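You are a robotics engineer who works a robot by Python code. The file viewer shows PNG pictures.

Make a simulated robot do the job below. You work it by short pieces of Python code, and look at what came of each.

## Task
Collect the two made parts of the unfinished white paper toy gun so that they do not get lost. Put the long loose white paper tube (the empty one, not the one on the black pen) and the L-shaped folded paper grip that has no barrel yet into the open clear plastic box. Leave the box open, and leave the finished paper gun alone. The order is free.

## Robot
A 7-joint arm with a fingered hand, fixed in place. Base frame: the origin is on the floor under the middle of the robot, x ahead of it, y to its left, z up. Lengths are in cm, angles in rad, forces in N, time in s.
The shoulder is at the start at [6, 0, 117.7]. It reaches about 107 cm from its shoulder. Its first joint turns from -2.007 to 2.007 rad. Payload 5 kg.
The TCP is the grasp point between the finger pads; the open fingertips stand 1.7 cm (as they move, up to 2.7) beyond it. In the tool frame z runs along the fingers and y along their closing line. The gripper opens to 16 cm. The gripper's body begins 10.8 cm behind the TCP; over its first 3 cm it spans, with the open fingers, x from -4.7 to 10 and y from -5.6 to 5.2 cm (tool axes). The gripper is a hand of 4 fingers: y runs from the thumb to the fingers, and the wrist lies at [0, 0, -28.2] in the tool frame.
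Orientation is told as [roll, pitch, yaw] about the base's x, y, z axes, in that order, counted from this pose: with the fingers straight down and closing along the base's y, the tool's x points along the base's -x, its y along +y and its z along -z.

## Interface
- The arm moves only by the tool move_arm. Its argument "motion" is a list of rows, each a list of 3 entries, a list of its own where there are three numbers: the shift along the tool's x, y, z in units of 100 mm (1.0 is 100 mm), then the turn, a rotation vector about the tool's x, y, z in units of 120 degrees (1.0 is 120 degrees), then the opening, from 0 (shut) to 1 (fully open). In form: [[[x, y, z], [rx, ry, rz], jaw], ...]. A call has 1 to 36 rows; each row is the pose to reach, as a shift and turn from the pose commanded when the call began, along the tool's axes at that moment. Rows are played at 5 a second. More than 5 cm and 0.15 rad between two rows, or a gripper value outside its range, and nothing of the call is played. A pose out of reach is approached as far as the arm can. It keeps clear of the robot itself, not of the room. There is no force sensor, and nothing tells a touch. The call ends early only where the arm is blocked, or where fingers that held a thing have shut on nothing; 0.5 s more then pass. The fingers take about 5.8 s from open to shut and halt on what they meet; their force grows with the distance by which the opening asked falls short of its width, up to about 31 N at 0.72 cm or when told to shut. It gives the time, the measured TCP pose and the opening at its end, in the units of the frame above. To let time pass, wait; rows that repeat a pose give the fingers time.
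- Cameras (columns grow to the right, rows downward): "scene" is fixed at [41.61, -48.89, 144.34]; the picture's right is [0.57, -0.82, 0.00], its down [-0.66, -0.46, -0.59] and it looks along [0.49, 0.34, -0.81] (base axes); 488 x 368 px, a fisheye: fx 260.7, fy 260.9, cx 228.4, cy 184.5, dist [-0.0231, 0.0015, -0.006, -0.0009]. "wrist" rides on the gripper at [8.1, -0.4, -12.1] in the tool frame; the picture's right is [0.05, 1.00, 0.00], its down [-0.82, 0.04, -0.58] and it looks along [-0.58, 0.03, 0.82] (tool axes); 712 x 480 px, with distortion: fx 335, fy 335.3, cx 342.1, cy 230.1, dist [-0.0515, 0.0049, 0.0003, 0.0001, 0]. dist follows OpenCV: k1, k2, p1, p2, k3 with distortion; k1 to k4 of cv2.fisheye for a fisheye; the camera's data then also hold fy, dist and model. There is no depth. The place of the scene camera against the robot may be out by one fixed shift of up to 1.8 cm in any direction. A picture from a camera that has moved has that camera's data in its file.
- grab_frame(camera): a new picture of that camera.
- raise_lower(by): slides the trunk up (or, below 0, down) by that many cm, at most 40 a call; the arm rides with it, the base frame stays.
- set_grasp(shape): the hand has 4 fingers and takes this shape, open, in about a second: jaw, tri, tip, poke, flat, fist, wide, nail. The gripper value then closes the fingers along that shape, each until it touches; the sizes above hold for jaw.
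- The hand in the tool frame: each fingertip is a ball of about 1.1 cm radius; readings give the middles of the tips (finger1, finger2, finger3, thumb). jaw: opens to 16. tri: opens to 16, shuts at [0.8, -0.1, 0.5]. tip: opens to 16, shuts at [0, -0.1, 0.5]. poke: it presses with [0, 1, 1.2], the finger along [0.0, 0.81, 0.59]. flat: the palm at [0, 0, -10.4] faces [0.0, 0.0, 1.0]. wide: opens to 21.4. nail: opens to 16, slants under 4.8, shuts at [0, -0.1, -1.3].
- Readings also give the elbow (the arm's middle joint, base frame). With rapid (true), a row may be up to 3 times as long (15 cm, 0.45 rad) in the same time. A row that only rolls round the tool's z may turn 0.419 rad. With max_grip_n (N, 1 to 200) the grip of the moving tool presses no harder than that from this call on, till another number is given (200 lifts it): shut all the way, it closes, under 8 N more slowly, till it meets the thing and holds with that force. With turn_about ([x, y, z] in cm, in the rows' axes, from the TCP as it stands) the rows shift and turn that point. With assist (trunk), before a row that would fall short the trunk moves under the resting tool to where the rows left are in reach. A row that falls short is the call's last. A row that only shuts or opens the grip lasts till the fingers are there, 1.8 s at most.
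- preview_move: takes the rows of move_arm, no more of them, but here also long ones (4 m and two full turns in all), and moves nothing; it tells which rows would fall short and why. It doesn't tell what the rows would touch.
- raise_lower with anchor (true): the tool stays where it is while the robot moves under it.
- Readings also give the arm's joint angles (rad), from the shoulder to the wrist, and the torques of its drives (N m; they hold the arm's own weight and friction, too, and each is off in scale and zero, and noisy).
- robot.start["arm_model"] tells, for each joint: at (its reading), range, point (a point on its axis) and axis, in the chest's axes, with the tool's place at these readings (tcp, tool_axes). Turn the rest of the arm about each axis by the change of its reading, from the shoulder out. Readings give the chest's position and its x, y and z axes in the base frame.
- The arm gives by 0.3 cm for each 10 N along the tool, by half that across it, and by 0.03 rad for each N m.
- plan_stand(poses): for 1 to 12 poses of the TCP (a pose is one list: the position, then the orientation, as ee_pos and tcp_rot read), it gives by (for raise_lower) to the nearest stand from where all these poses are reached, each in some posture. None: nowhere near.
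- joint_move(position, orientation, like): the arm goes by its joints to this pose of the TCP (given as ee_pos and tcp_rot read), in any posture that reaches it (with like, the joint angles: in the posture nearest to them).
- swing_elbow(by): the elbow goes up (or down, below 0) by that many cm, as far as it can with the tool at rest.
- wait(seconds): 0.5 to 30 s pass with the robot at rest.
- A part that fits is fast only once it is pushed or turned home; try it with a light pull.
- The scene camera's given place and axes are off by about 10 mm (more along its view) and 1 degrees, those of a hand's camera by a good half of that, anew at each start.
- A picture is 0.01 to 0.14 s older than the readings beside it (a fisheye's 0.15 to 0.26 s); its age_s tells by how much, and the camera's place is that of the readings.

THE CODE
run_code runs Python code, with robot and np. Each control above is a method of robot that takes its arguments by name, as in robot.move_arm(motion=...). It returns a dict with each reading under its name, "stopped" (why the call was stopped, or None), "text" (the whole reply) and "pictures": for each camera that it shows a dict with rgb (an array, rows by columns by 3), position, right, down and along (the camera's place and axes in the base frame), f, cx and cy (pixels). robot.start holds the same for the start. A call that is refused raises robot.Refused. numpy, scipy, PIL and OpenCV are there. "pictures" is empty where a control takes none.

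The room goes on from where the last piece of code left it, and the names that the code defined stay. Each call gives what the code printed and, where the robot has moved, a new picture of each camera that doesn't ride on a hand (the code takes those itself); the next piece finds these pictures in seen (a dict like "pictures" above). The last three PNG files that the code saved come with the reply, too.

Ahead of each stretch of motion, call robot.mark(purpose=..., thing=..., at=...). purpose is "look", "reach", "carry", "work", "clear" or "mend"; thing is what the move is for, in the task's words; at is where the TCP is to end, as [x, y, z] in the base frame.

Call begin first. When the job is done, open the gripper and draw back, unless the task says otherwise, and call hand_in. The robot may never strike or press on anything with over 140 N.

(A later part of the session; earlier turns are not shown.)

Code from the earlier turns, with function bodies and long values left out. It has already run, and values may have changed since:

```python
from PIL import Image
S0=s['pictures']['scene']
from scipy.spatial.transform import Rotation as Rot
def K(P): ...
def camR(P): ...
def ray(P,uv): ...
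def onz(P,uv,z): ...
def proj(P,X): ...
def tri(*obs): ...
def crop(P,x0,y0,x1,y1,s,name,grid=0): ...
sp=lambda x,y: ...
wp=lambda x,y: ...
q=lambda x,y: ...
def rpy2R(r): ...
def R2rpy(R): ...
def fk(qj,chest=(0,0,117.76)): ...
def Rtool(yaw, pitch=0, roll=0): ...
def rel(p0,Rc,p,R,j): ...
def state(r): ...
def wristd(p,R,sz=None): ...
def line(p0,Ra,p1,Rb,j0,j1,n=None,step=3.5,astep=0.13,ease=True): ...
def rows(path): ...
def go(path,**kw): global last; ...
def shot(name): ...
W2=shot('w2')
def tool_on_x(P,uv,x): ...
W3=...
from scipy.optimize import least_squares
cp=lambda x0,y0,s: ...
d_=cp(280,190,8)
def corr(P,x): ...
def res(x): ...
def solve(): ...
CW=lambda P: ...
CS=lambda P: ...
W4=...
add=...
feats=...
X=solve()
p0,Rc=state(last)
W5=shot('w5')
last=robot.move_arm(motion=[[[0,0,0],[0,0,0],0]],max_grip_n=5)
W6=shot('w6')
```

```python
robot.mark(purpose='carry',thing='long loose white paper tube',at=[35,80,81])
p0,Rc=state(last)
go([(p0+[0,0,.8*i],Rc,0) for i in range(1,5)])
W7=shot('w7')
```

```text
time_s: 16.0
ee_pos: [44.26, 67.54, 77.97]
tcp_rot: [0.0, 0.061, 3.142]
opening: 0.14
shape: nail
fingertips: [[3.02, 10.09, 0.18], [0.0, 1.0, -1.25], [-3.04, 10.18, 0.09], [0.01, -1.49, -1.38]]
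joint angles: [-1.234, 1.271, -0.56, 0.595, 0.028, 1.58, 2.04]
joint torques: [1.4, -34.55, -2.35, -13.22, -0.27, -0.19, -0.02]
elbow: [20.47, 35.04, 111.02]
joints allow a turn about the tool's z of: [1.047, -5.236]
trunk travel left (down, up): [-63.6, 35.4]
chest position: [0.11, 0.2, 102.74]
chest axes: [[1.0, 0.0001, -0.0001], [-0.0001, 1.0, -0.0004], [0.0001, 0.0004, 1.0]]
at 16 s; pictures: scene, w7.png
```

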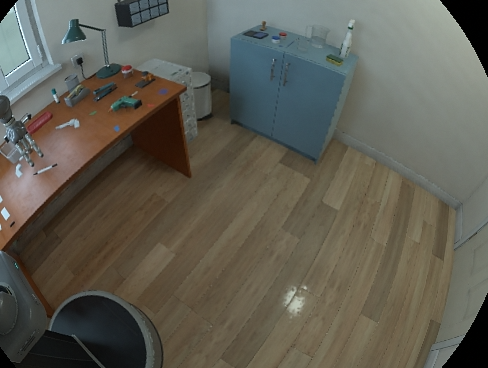

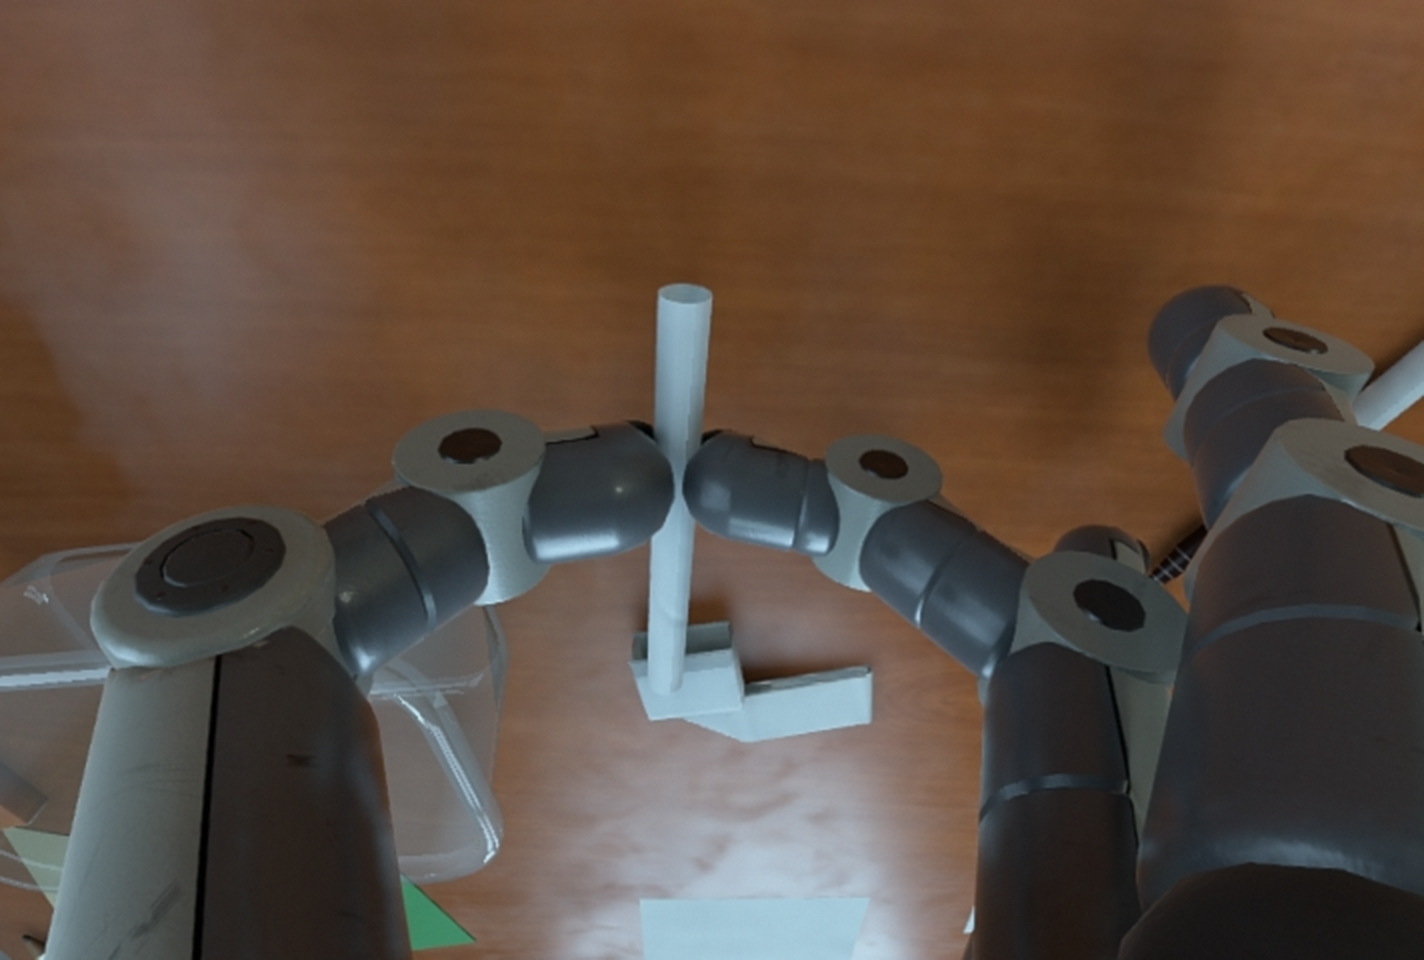

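```python
from PIL import ImageDraw
ZD=74.9
def sdf(p,c,a,hw,hl,r):
    d=np.array(p[:2])-c;u=d@[np.cos(a),np.sin(a)];v=d@[-np.sin(a),np.cos(a)]
    qq=np.abs([u,v])-[hw-r,hl-r];return np.linalg.norm(np.maximum(qq,0))+min(max(qq),0)-r
rimobs=[(W2,(0,251)),(W2,(75,248)),(W2,(100,256)),(W3,(0,272)),(W3,(145,255)),(W3,(249,295)),(W3,(264,340)),(W3,(262,362)),(W3,(235,376)),(W3,(180,379.5)),(W7,wp(0,657)),(W7,wp(90,651)),(W7,wp(470,750)),(W7,wp(502,840)),(W7,wp(440,880)),(W4,wp(440,850)),(W4,wp(478,925)),(W4,wp(385,770)),
(S0,q(240,272)),(S0,q(60,320)),(S0,q(50,467)),(S0,q(220,450)),(S0,q(160,228))]
botobs=[(W2,(0,234)),(W2,(115,228.5)),(W2,(143,240)),(W3,(76,239)),(W3,(165,228)),(W3,(265,280)),(W7,wp(70,549)),(W7,wp(500,620)),(W7,wp(508,660)),(W4,wp(0,598)),(W4,wp(465,645)),(W4,wp(488,715))]
def bres(b):
    o=[]
    for P,uv in rimobs:
        sc=P['model']=='fisheye';o.append(sdf(onz(CS(P) if sc else CW(P),uv,ZD+b[6]),b[:2],b[2],b[3],b[4],b[5])/(.6 if sc else .15))
    for P,uv in botobs:o.append(sdf(onz(CW(P),uv,ZD),b[:2],b[2],b[3]-b[7],b[4]-b[7],b[8])/.15)
    return o+[(b[5]-2)/.5,(b[8]-1.5)/.5,(b[7]-.6)/.5]
so=least_squares(bres,[35,80,.18,4.8,7.5,2,5.5,.6,1.5],loss='soft_l1');B=so.x;print(B,np.degrees(B[2]),so.cost)
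def outline(b,top=True):
    hw,hl,r,z=(b[3],b[4],b[5],ZD+b[6]) if top else (b[3]-b[7],b[4]-b[7],b[8],ZD)
    pts=[]
    for k,(su,sv) in enumerate([(1,1),(-1,1),(-1,-1),(1,-1)]):
        for t in np.linspace(0,np.pi/2,8)+k*np.pi/2: pts.append([su*(hw-r)+r*np.cos(t),sv*(hl-r)+r*np.sin(t)])
    pts=np.array(pts+pts[:1]);pts=np.concatenate([np.linspace(pts[i],pts[i+1],6) for i in range(len(pts)-1)])
    a=b[2];return np.c_[pts@np.array([[np.cos(a),np.sin(a)],[-np.sin(a),np.cos(a)]])+b[:2],np.full(len(pts),z)]
def overlay(P,name):
    im=Image.fromarray(P['rgb']).resize((1424,960),Image.LANCZOS);d=ImageDraw.Draw(im)
    for top,c in ((True,'yellow'),(False,'cyan')): d.line([tuple(x) for x in (proj(CW(P),outline(B,top))+.5)*2],fill=c)
    im.save(name)
overlay(W7,'a.png');overlay(W3,'b.png')
def tube_in_tool(P,uvf,uvn):
    # far end about 3.4 ahead of the pinch, near end 7.2 behind
    return tool_on_x(CW(P),uvf,3.4),tool_on_x(CW(P),uvn,-7.2)
print(tube_in_tool(W6,wp(683,291),wp(668,699)),tube_in_tool(W7,wp(685,294),wp(664,682)))
```

```text
[35.17 80.19  0.18  4.74  8.22  2.35  5.6   1.04  2.21] 10.110047415820405 5.571820668862908
(array([ 3.4 , -0.1 ,  0.08]), array([-7.2 ,  0.08, -0.82])) (array([ 3.4 , -0.29, -0.24]), array([-7.2 , -0.27, -0.36]))
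at 16 s; pictures: a.png, b.png
```

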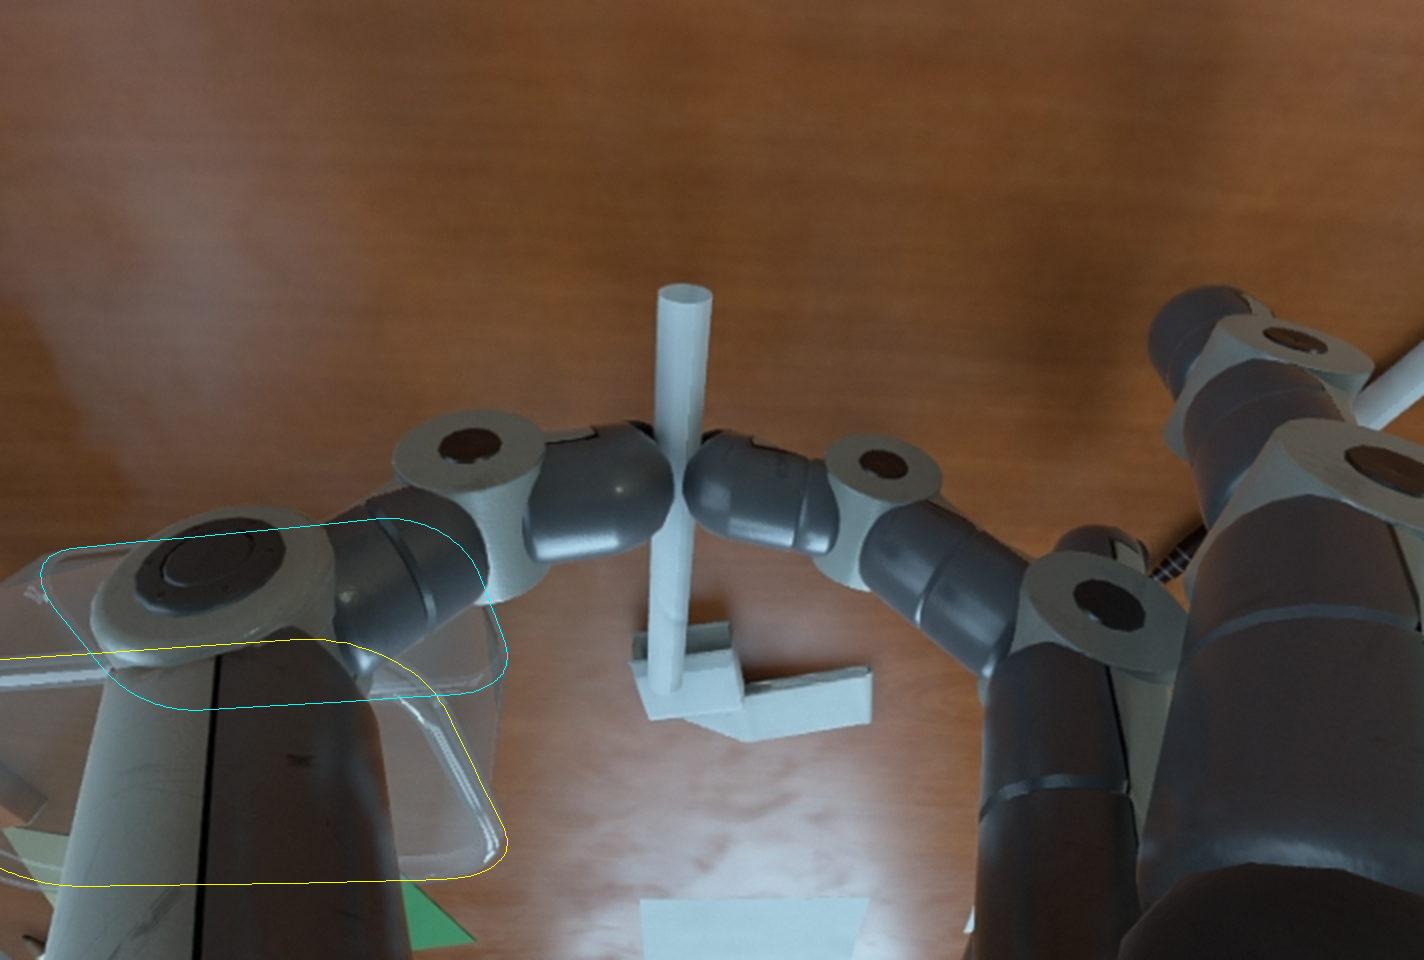

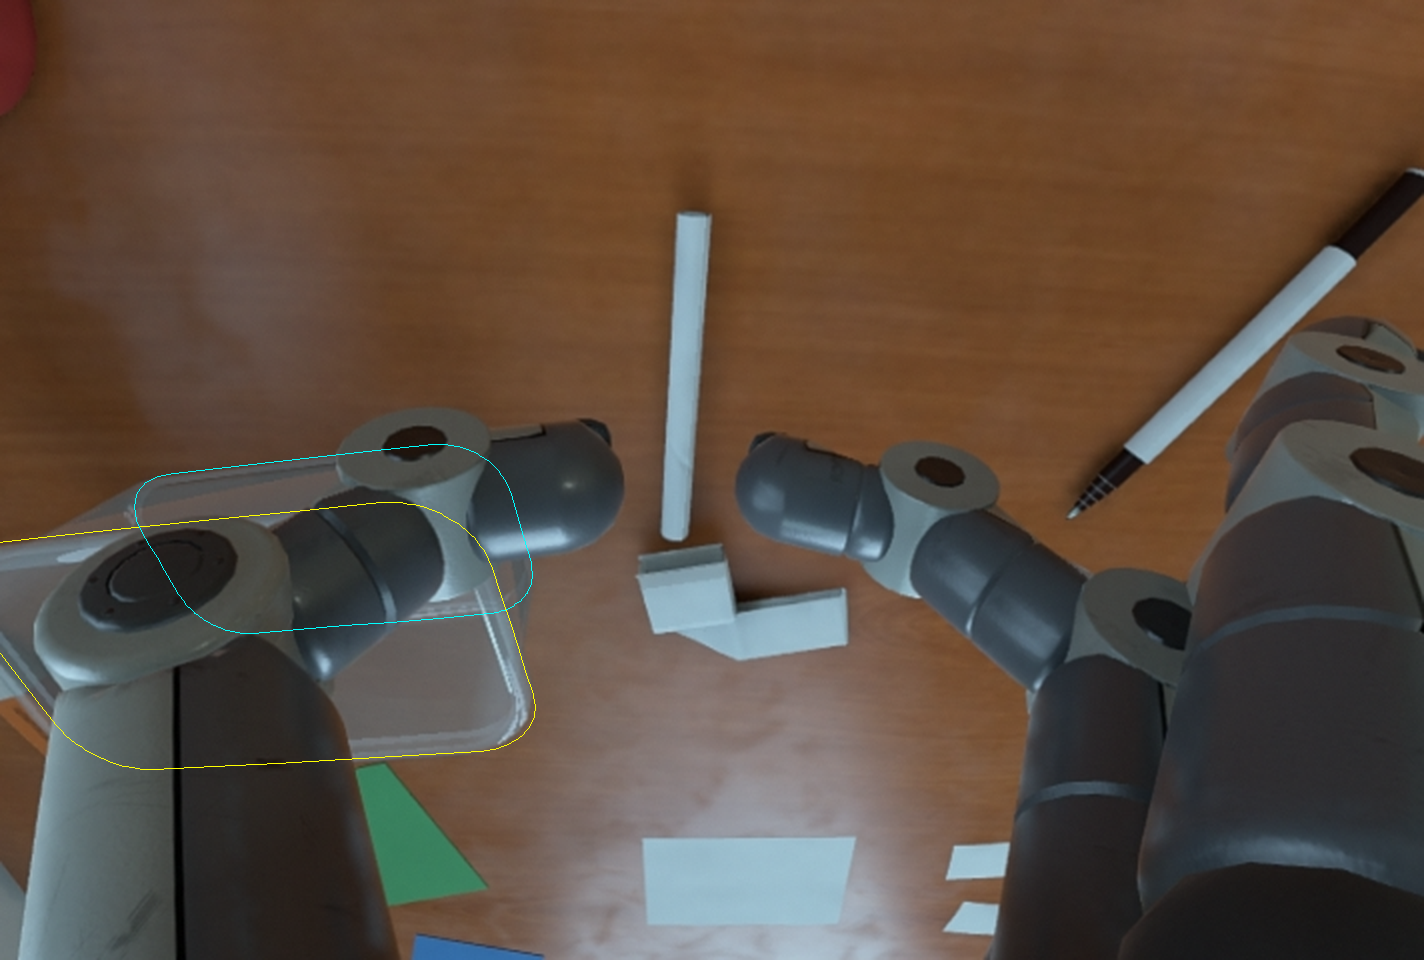

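```python
from scipy.interpolate import PchipInterpolator
def boxp(u,v,z):
    a=B[2];return np.array([B[0]+u*np.cos(a)-v*np.sin(a),B[1]+u*np.sin(a)+v*np.cos(a),z])
def spline(keys):
    t=[k[0] for k in keys];f=PchipInterpolator(t,np.array([k[1:] for k in keys],float))
    return [(v[:3],Rtool(v[3],v[4]),float(np.clip(v[5],0,1))) for v in f(np.arange(1,t[-1]+1))]
def chain(pts,r): return [(p,r) for a,b in zip(pts,pts[1:]) for p in np.linspace(a,b,8)]
hand_nail=chain([[0,-1.5,-1.4],[0,-4.2,-1.9],[0,-6,-6],[0,-3,-11.5]],1.5)+chain([[0,1,-1.25],[0,3.7,-2.1],[0,5.9,-5.8],[0,3,-11.5]],1.4)+chain([[3,10.1,.2],[3,3,-11.5]],1.5)+chain([[-3,10.1,.2],[-3,3,-11.5]],1.5)
tube_m=chain([[3.4,-.3,-.25],[-7.2,-.3,-.35]],.5)
def clear(path,model):
    top=outline(B,True);bot=outline(B,False);pts=np.concatenate([top*t+bot*(1-t) for t in np.linspace(0,1,8)])
    return np.array([min(np.linalg.norm(pts-(p+R@c),axis=1).min()-r for c,r in model) for p,R,j in path])
p0,Rc=state(last);yb=np.degrees(B[2])-90
pH=boxp(0,1.3,86.3)
path=spline([(0,*p0,-180,3.5,0),(1,44.2,67.5,78.7,-179.5,3.8,0),(5,43.3,68,83.2,-166,7,0),(11,39.6,73.5,86,-124,15,0),(17,*(pH+[.3,-.7,0]),yb-3,28.5,0),(18,*pH,yb,30,0)])
print(clear(path,hand_nail),clear(path,tube_m),np.array([wristd(p,R) for p,R,j in path]))
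print(max(Rot.from_matrix(a[1].T@b[1]).magnitude() for a,b in zip(path,path[1:])))
pv=robot.preview_move(motion=rows(path))['text'];print(pv)
if pv.startswith('every') and min(clear(path,hand_nail+tube_m))>1:
    go(path); W8=shot('w8'); overlay(W8,'a.png')
```

```text
[2.37 2.39 2.59 3.08 3.57 3.93 4.32 4.65 4.89 5.22 5.32 5.45 5.73 5.93
 5.47 5.45 5.4  5.27] [4.15 4.11 4.29 4.78 5.28 5.4  5.31 5.09 4.94 4.82 4.61 4.28 3.77 3.11
 2.67 2.65 3.03 3.5 ] [76.75 76.61 76.39 76.1  75.74 75.4  75.16 74.96 74.79 74.6  74.37 74.09
 73.85 73.77 73.91 74.23 74.64 74.96]
0.1423846626848645
every row is in reach
fingertips at the last pose, as now bent (base frame): [[44.3, 85.9, 87.6], [36.0, 81.1, 87.3], [45.4, 80.8, 84.7], [33.5, 80.6, 87.5]]
time_s: 20.1
ee_pos: [34.84, 81.44, 86.35]
tcp_rot: [0.005, 0.521, -1.393]
opening: 0.09
shape: nail
fingertips: [[3.02, 10.09, 0.18], [0.0, 1.0, -1.25], [-3.0, 9.97, 0.2], [0.01, -1.49, -1.38]]
joint angles: [-1.133, 1.063, 0.014, 0.794, 0.084, 1.026, 0.511]
joint torques: [1.29, -33.85, 2.6, -15.39, 0.43, -0.67, -0.07]
elbow: [21.01, 32.37, 117.91]
joints allow a turn about the tool's z of: [2.793, -3.84]
trunk travel left (down, up): [-63.6, 35.4]
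chest position: [0.1, 0.19, 102.75]
chest axes: [[1.0, 0.0, 0.0], [0.0, 1.0, -0.0003], [0.0, 0.0003, 1.0]]
at 20 s; pictures: scene, w8.png, a.png
```

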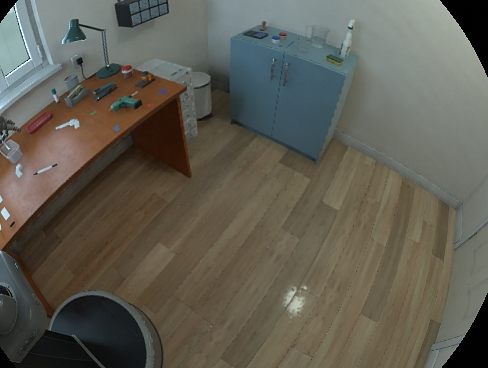

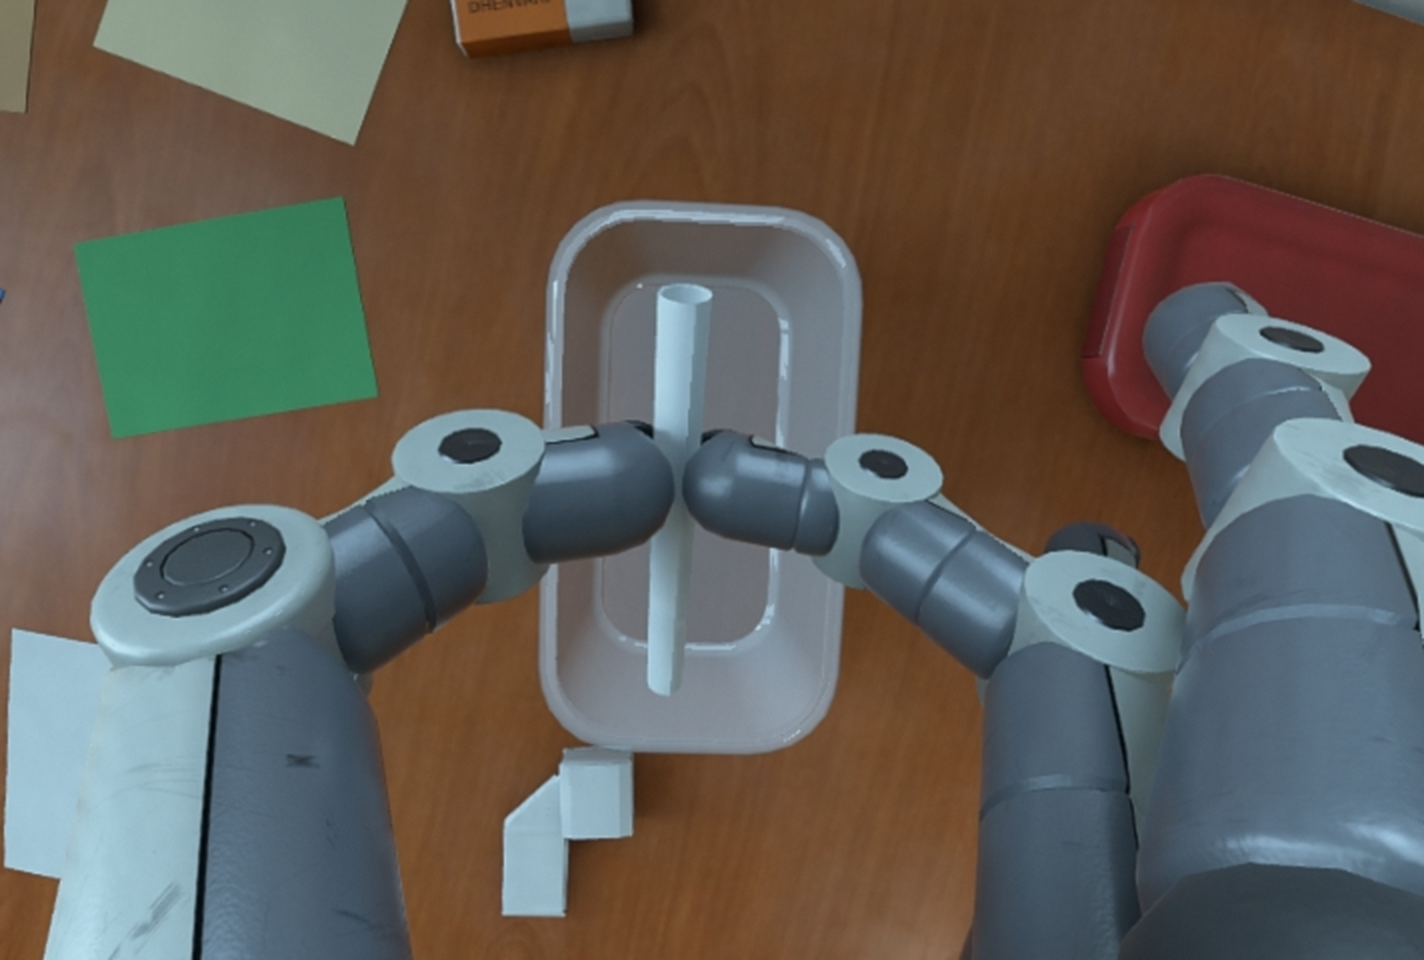

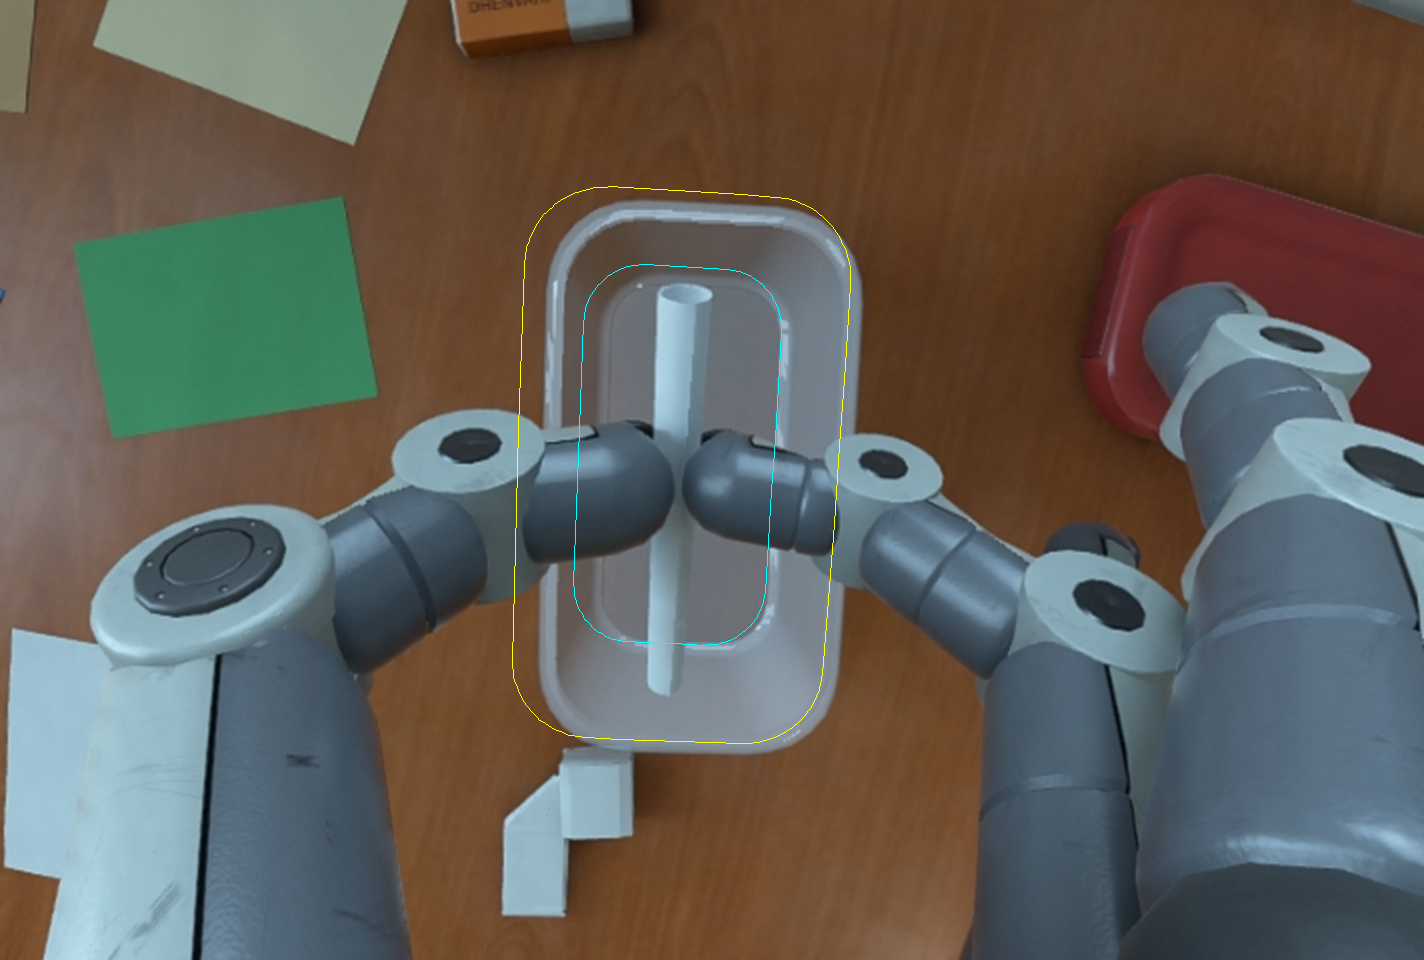

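```python
add={'h1':(566,914),'h2':(502,914),'h3':(504,820),'b1':(562,758),'b2':(563,838),'b3':(632,836),'paper1':(12,629),'paper2':(4,866)}
add.pop('paper1');add.pop('paper2')
add['paper4']=(12,629);add['paper3']=(4,866)
print(proj(CW(W8),[[10.34,67.9,74.8],[11.11,57.32,74.8]])*2+1)
for k,o,h in feats:
    if k in add: o.append((W8,wp(*add[k])))
feats+=[('green1',[(W3,wp(386,764)),(W8,wp(378,396))],.03),('green2',[(W3,wp(488,888)),(W7,wp(476,941)),(W8,wp(112,437))],.03)]
X=solve();print(X[12])
ZD=X[12]
rimobs+=[(W8,wp(*p)) for p in [(700,202),(770,206),(620,200),(570,230),(546,300),(543,400),(538,640),(555,722),(680,752),(760,752),(820,722),(842,620),(858,400),(862,300),(840,240)]]
botobs+=[(W8,wp(*p)) for p in [(700,274),(598,350),(794,350),(590,590),(784,590),(700,656)]]
so=least_squares(bres,B,loss='soft_l1');B=so.x;print(B,np.degrees(B[2]),so.cost)
overlay(W8,'a.png');overlay(W7,'b.png');crop(W8,230,355,340,470,10,'c.png',10)
```

```text
[[  4.7  619.14]
 [ -0.42 858.85]]
cost 32.59912870232479 wrist [ 0.06 -0.03  0.67] [ 0.43 -0.33 -0.11] scene [-1.18 -0.38  0.91] [ 0.17 -0.42 -0.66] desk 74.94380769656362 0.11756259508698504 [1.07 1.27]
tube end [47.72 67.58 75.44]
pen tip [38.43 53.89 75.44]
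pen sleeve [47.88 48.31 75.44]
paper1 [18.87 68.5  74.96]
paper2 [19.45 58.08 74.96]
paper3 [11.36 57.49 74.98]
paper4 [10.77 67.98 74.98]
strip [18.75 52.95 74.98]
strip2 [15.83 52.61 74.98]
h1 [34.78 61.21 75.06]
h2 [32.26 60.74 75.25]
h3 [31.58 65.01 75.62]
b1 [33.28 68.31 76.19]
b2 [34.04 65.4  76.26]
b3 [36.61 65.9  76.13]
b3low [36.44 65.96 74.93]
blue [79.93 39.21 74.98]
purple [111.37  41.81  74.94]
red [99.67 38.34 74.98]
corner [120.71  34.66  74.94]
pen end [50.19 47.02 75.44]
b4 [35.3  68.94 75.67]
b4low [35.36 68.92 74.58]
tube near [37.18 67.67 75.41]
green1 [23.65 80.2  74.99]
green2 [13.81 76.46 74.97]
74.94380769656362
[35.69 80.08  0.17  4.59  8.16  2.48  5.79  1.02  2.42] 9.870131321073107 13.795117603662252
at 20 s; pictures: a.png, b.png, c.png
```

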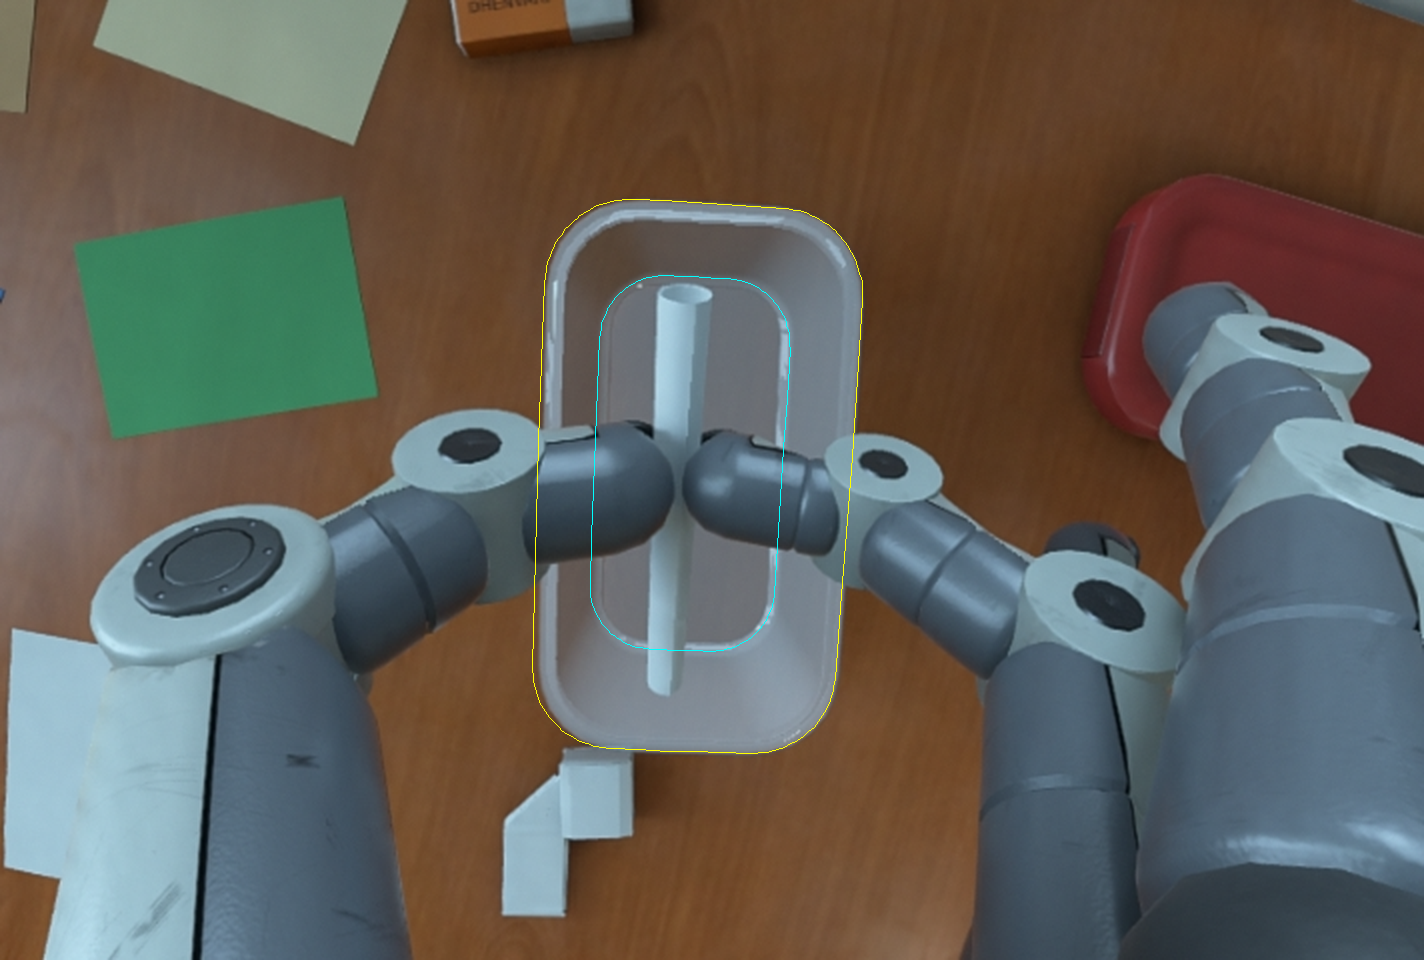

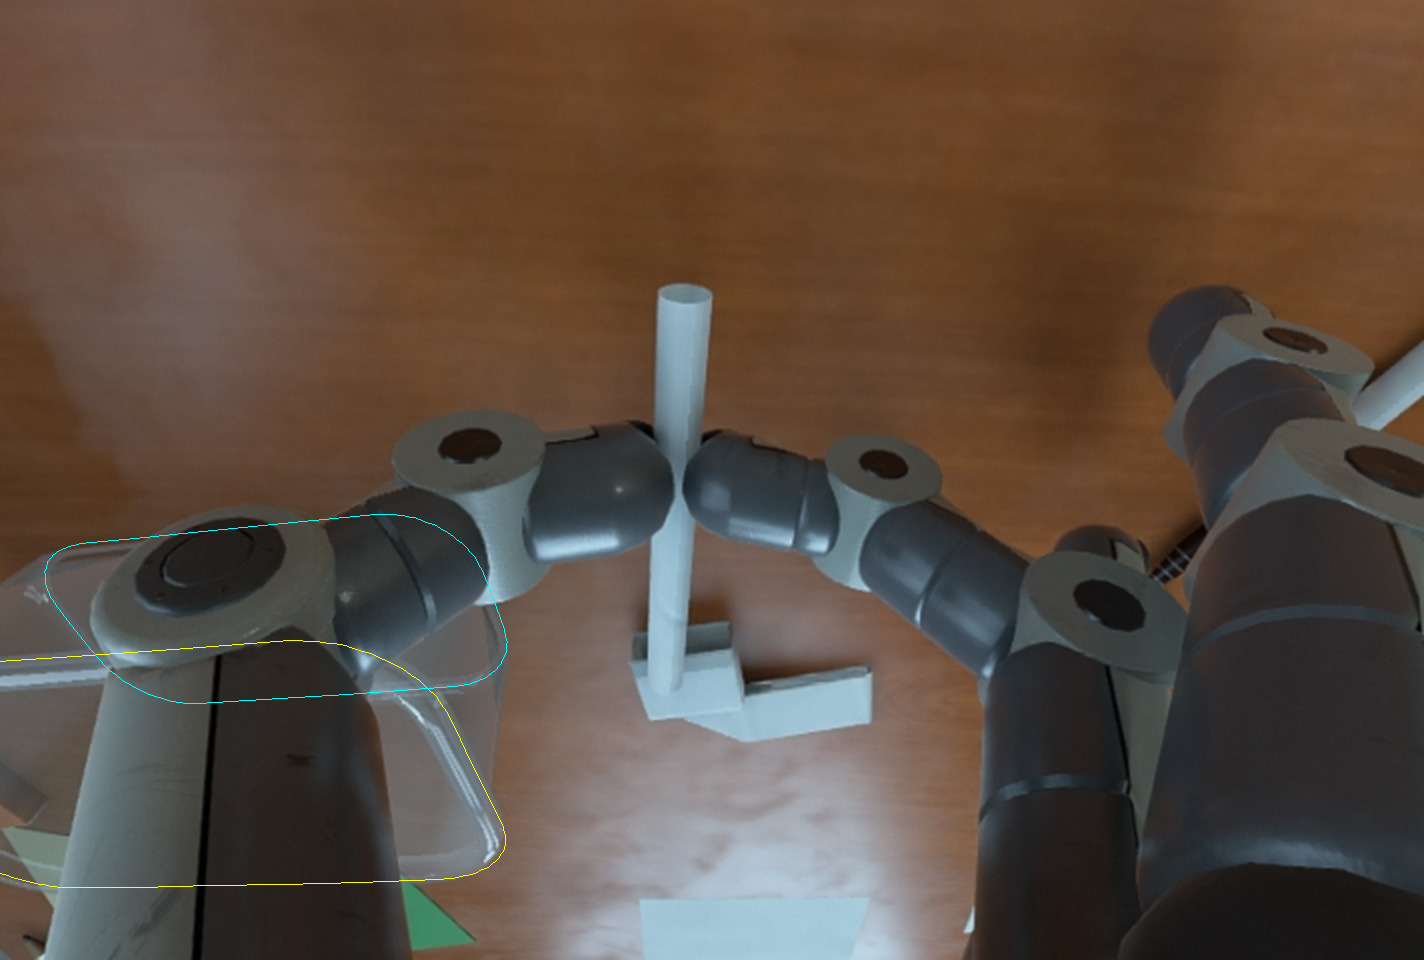

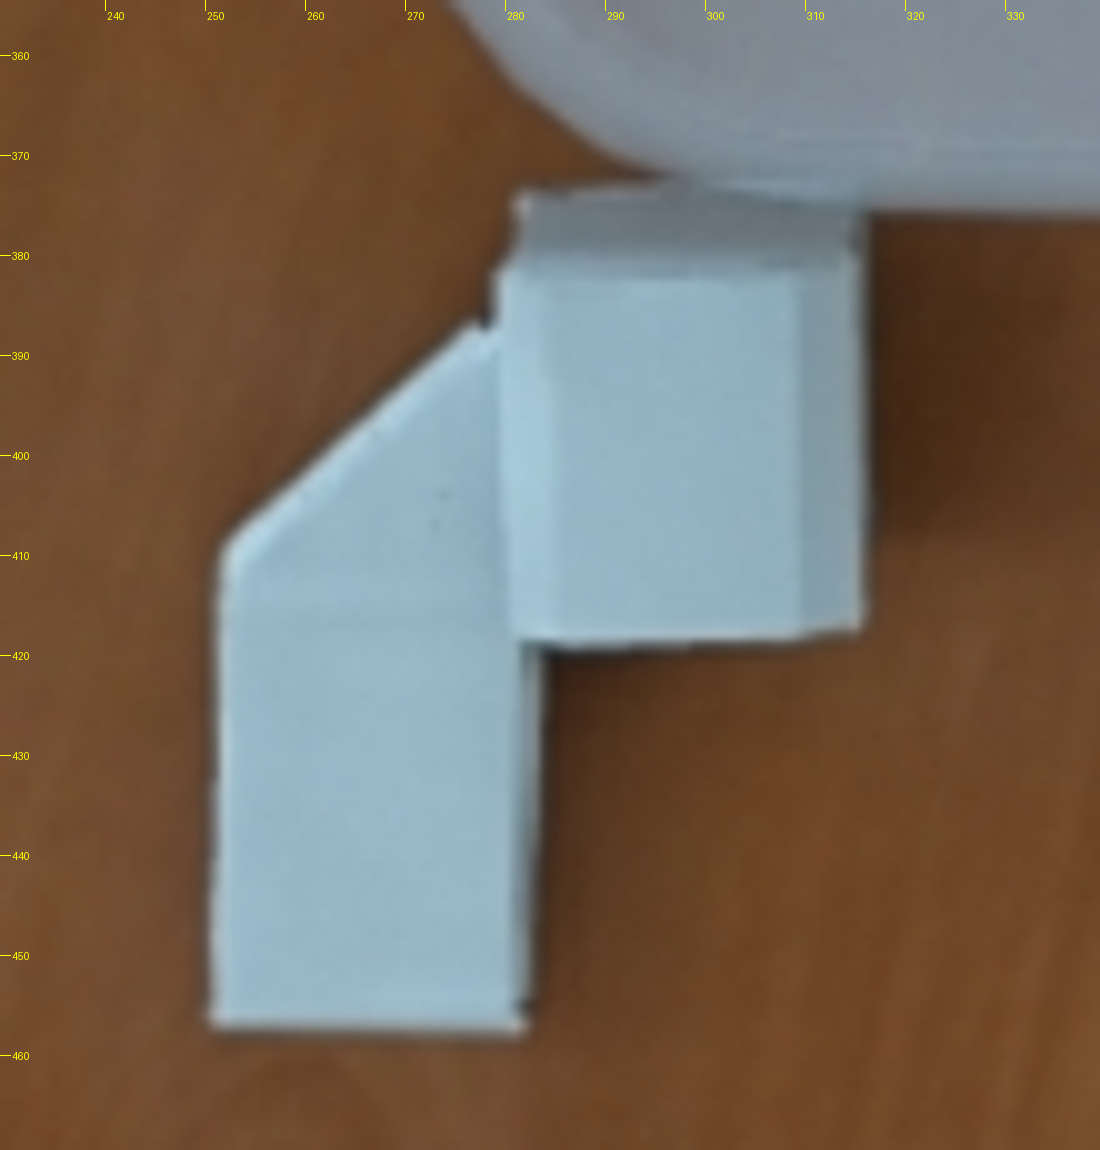

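```python
yb=np.degrees(B[2])-90
p0,Rc=state(last)
pD=boxp(-1.6,-0.1,81.7);RD=Rtool(yb,50)
robot.mark(purpose='carry',thing='long loose white paper tube',at=[float(v) for v in pD])
path=line(p0,Rc,pD,RD,0,0,n=9)
print(clear(path,hand_nail),clear(path,tube_m),pD+RD@[-7.2,-.3,-.35],boxp(-2,-5,75))
pv=robot.preview_move(motion=rows(path))['text'];print(pv)
if pv.startswith('every') and min(clear(path,hand_nail+tube_m))>.3:
    go(path); W9=shot('w9'); overlay(W9,'a.png')
```

```text
[4.63 4.23 3.71 3.14 2.51 1.85 1.21 0.79 0.47] [3.29 2.94 2.65 2.48 2.34 2.05 1.73 1.5  1.4 ] [34.67 74.84 76.41] [34.57 74.82 75.  ]
every row is in reach
fingertips at the last pose, as now bent (base frame): [[43.7, 83.5, 83.8], [35.3, 79.1, 82.4], [44.3, 79.7, 79.2], [32.9, 78.5, 82.6]]
time_s: 22.4
ee_pos: [34.24, 79.88, 81.52]
tcp_rot: [-0.014, 0.875, -1.413]
opening: 0.09
shape: nail
fingertips: [[3.02, 10.09, 0.18], [0.0, 1.0, -1.25], [-3.0, 9.97, 0.2], [0.01, -1.49, -1.38]]
joint angles: [-0.752, 1.033, 0.536, 1.309, 0.543, 0.321, 0.098]
joint torques: [1.17, -30.48, 8.93, -13.14, 0.17, -0.34, -0.06]
elbow: [30.11, 25.68, 119.62]
joints allow a turn about the tool's z of: [3.316, -4.363]
trunk travel left (down, up): [-63.6, 35.4]
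chest position: [0.02, -0.03, 102.79]
chest axes: [[1.0, 0.0, 0.0001], [0.0, 1.0, -0.0003], [-0.0001, 0.0003, 1.0]]
at 22 s; pictures: scene, w9.png, a.png
```

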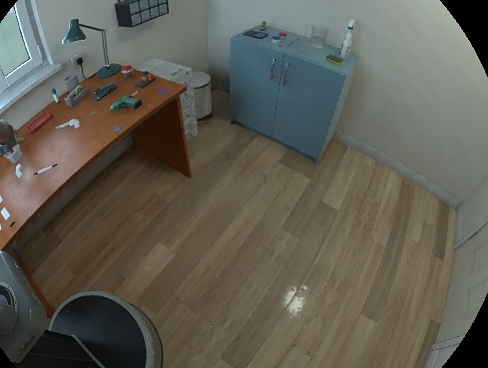

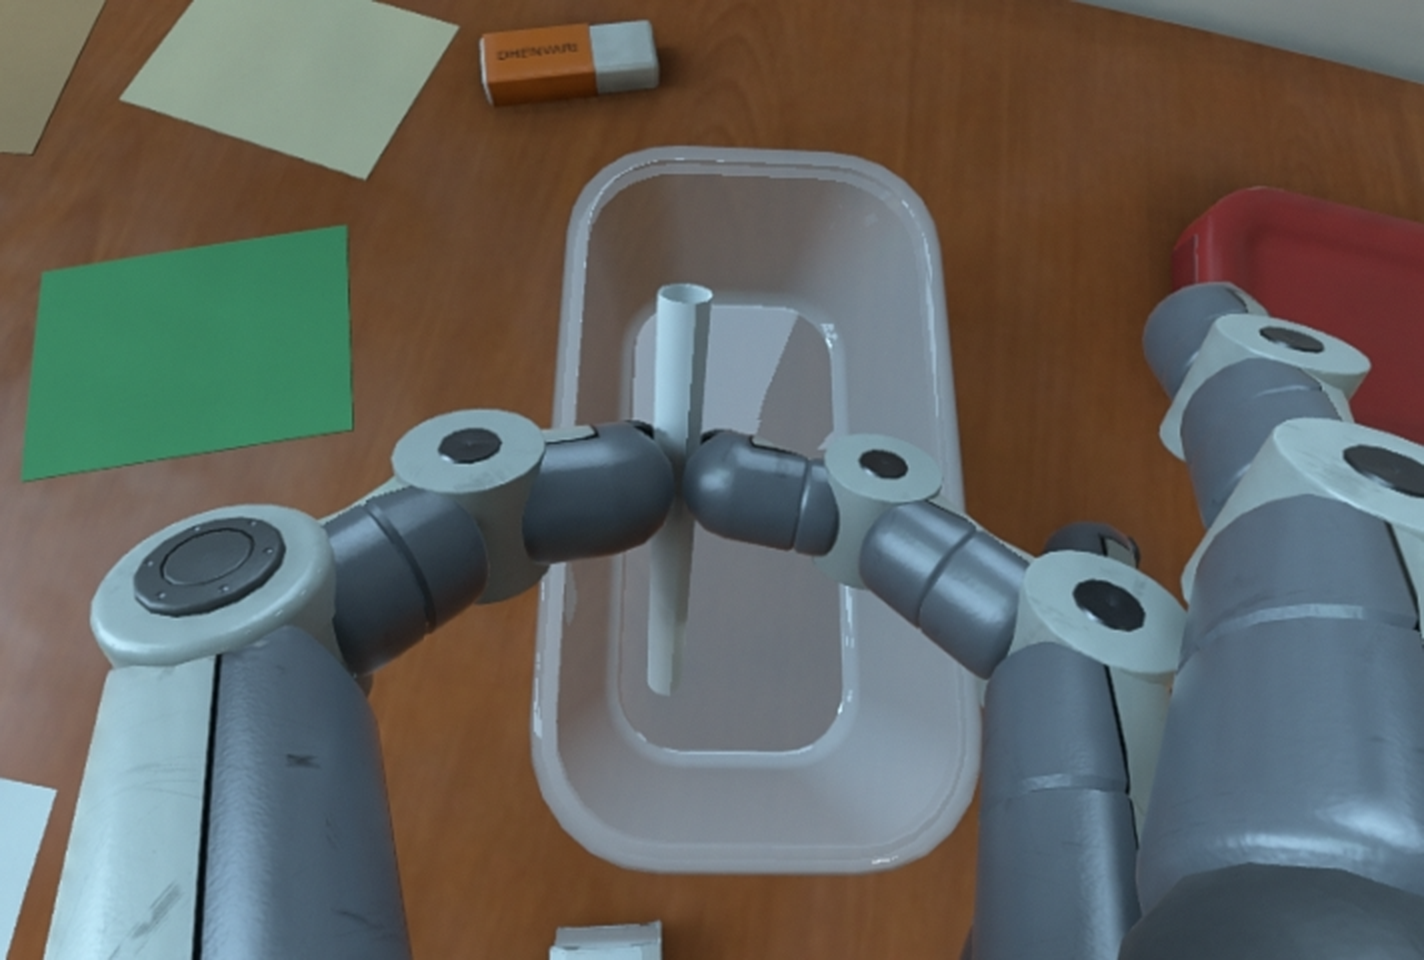

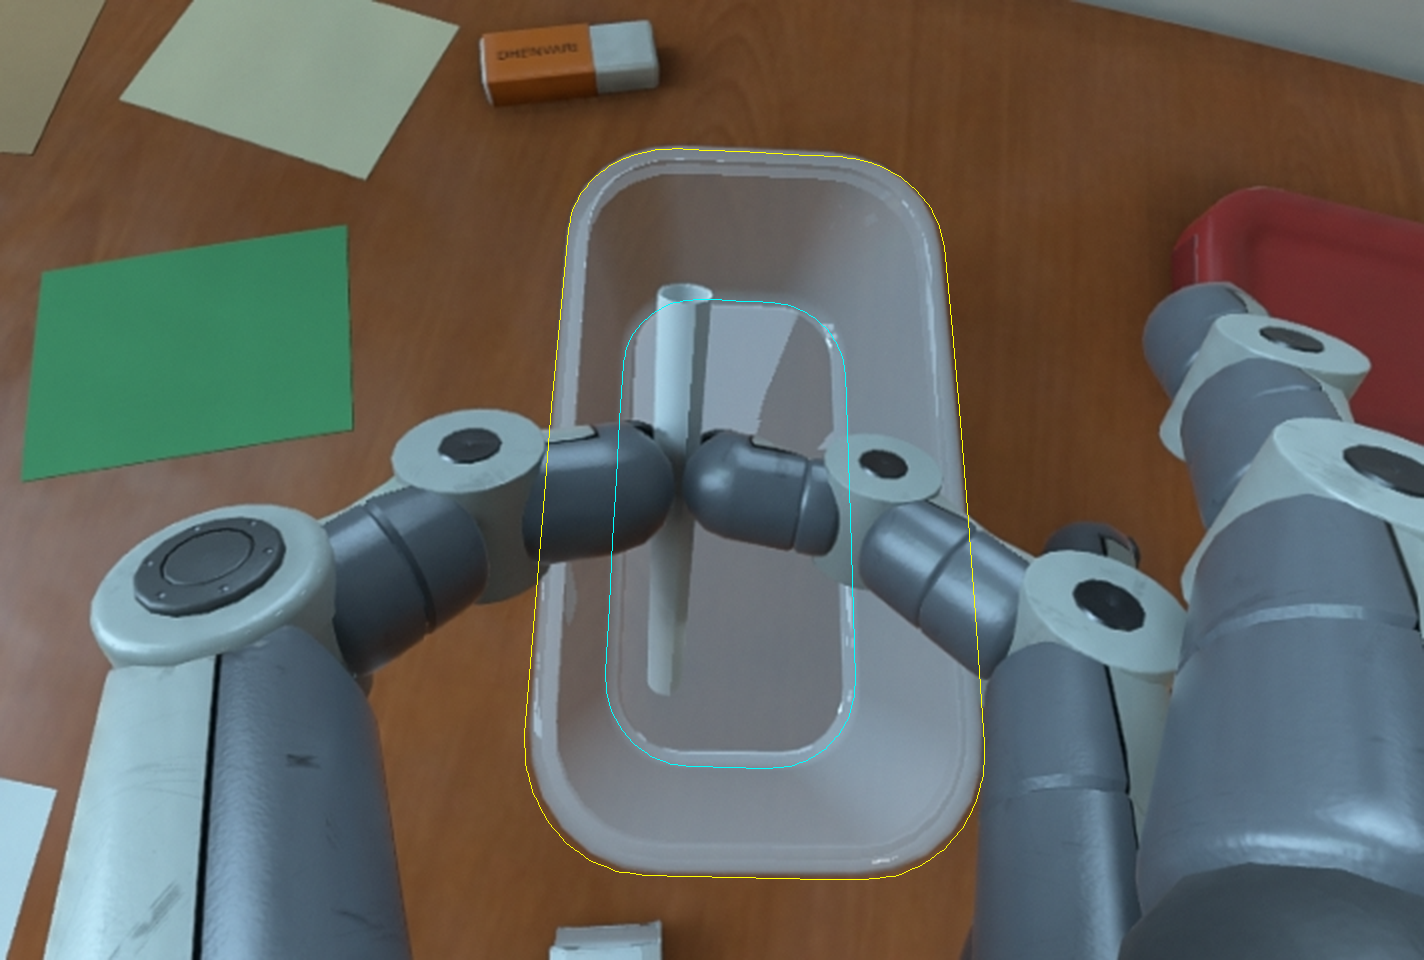

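```python
robot.mark(purpose='clear',thing='long loose white paper tube',at=[float(v) for v in last['ee_pos']])
last=robot.move_arm(motion=[[[0,0,0],[0,0,0],.11]]);print(last['text'])
W10=shot('w10')
```

```text
time_s: 23.9
ee_pos: [34.26, 79.88, 81.54]
tcp_rot: [-0.014, 0.875, -1.413]
opening: 1.72
shape: nail
fingertips: [[3.02, 12.44, -1.43], [0.0, 1.89, -1.2], [-2.98, 11.86, -0.98], [0.08, -2.1, -1.37]]
joint angles: [-0.754, 1.033, 0.536, 1.307, 0.543, 0.323, 0.098]
joint torques: [0.95, -31.14, 8.91, -12.99, 0.23, -0.37, -0.05]
elbow: [30.11, 25.68, 119.62]
joints allow a turn about the tool's z of: [3.316, -4.363]
trunk travel left (down, up): [-63.6, 35.4]
chest position: [0.04, -0.03, 102.79]
chest axes: [[1.0, 0.0, -0.0001], [0.0, 1.0, -0.0003], [0.0001, 0.0003, 1.0]]
at 24 s; pictures: scene, w10.png
```

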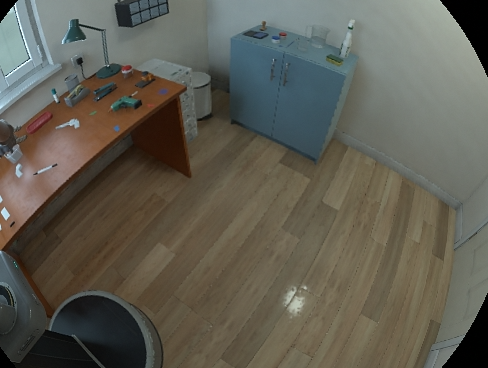

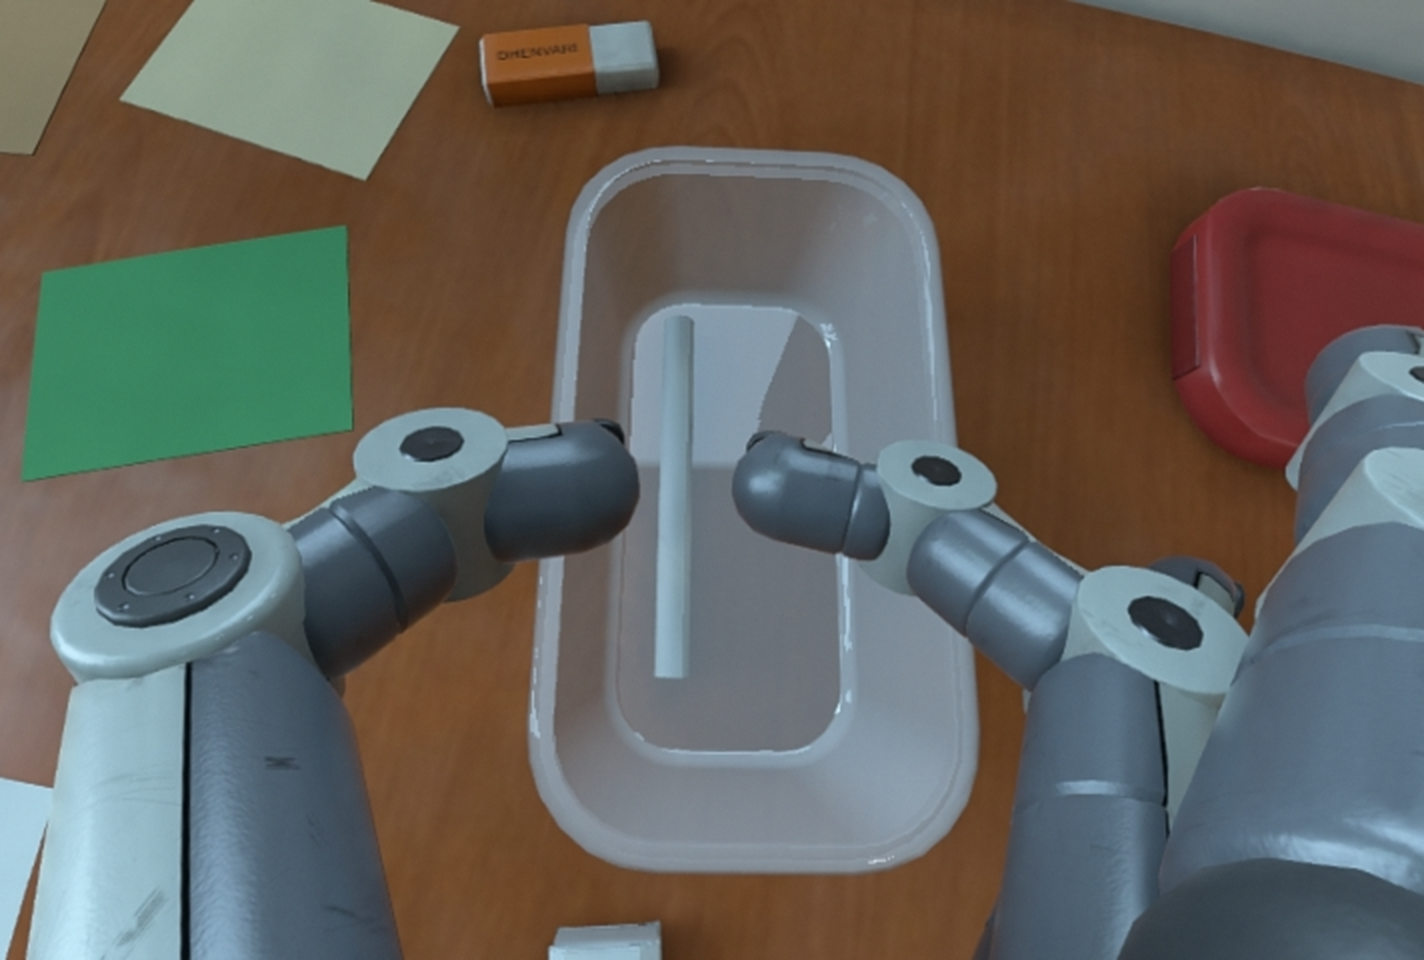

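```python
e_=cp(230,355,10)
for n,p,z in [('fold a',(225,540),75.65),('fold b',(472,322),75.8),('inner',(542,645),75.5),('sl nr',(865,630),76.1),('sl nl',(515,645),76.2),('h1',(527,1035),75.3),('h2',(208,1028),75.3),('sl fr',(860,255),75.9),('sl fl',(497,270),76.1)]:
    print(n,onz(CW(W8),e_(*p),z))
crop(W5,300,340,460,430,8,'a.png',10)
crop(W7,305,300,445,380,8,'b.png',10)
print('tube in box',[onz(CW(W10),wp(*p),75.65) for p in ((679,317),(672,677))],boxp(-2,-4,75),boxp(-2,6.5,75))
```

```text
fold a [31.67 65.17 75.65]
fold b [33.21 67.48 75.8 ]
inner [34.26 64.73 75.5 ]
sl nr [36.68 65.81 76.1 ]
sl nl [34.07 65.19 76.2 ]
h1 [34.82 61.16 75.3 ]
h2 [32.28 60.65 75.3 ]
sl fr [36.   68.72 75.9 ]
sl fl [33.32 68.12 76.1 ]
tube in box [array([32.85, 85.78, 75.65]), array([34.86, 75.12, 75.65])] [34.4 75.8 75. ] [32.6  86.15 75.  ]
at 24 s; pictures: a.png, b.png
```

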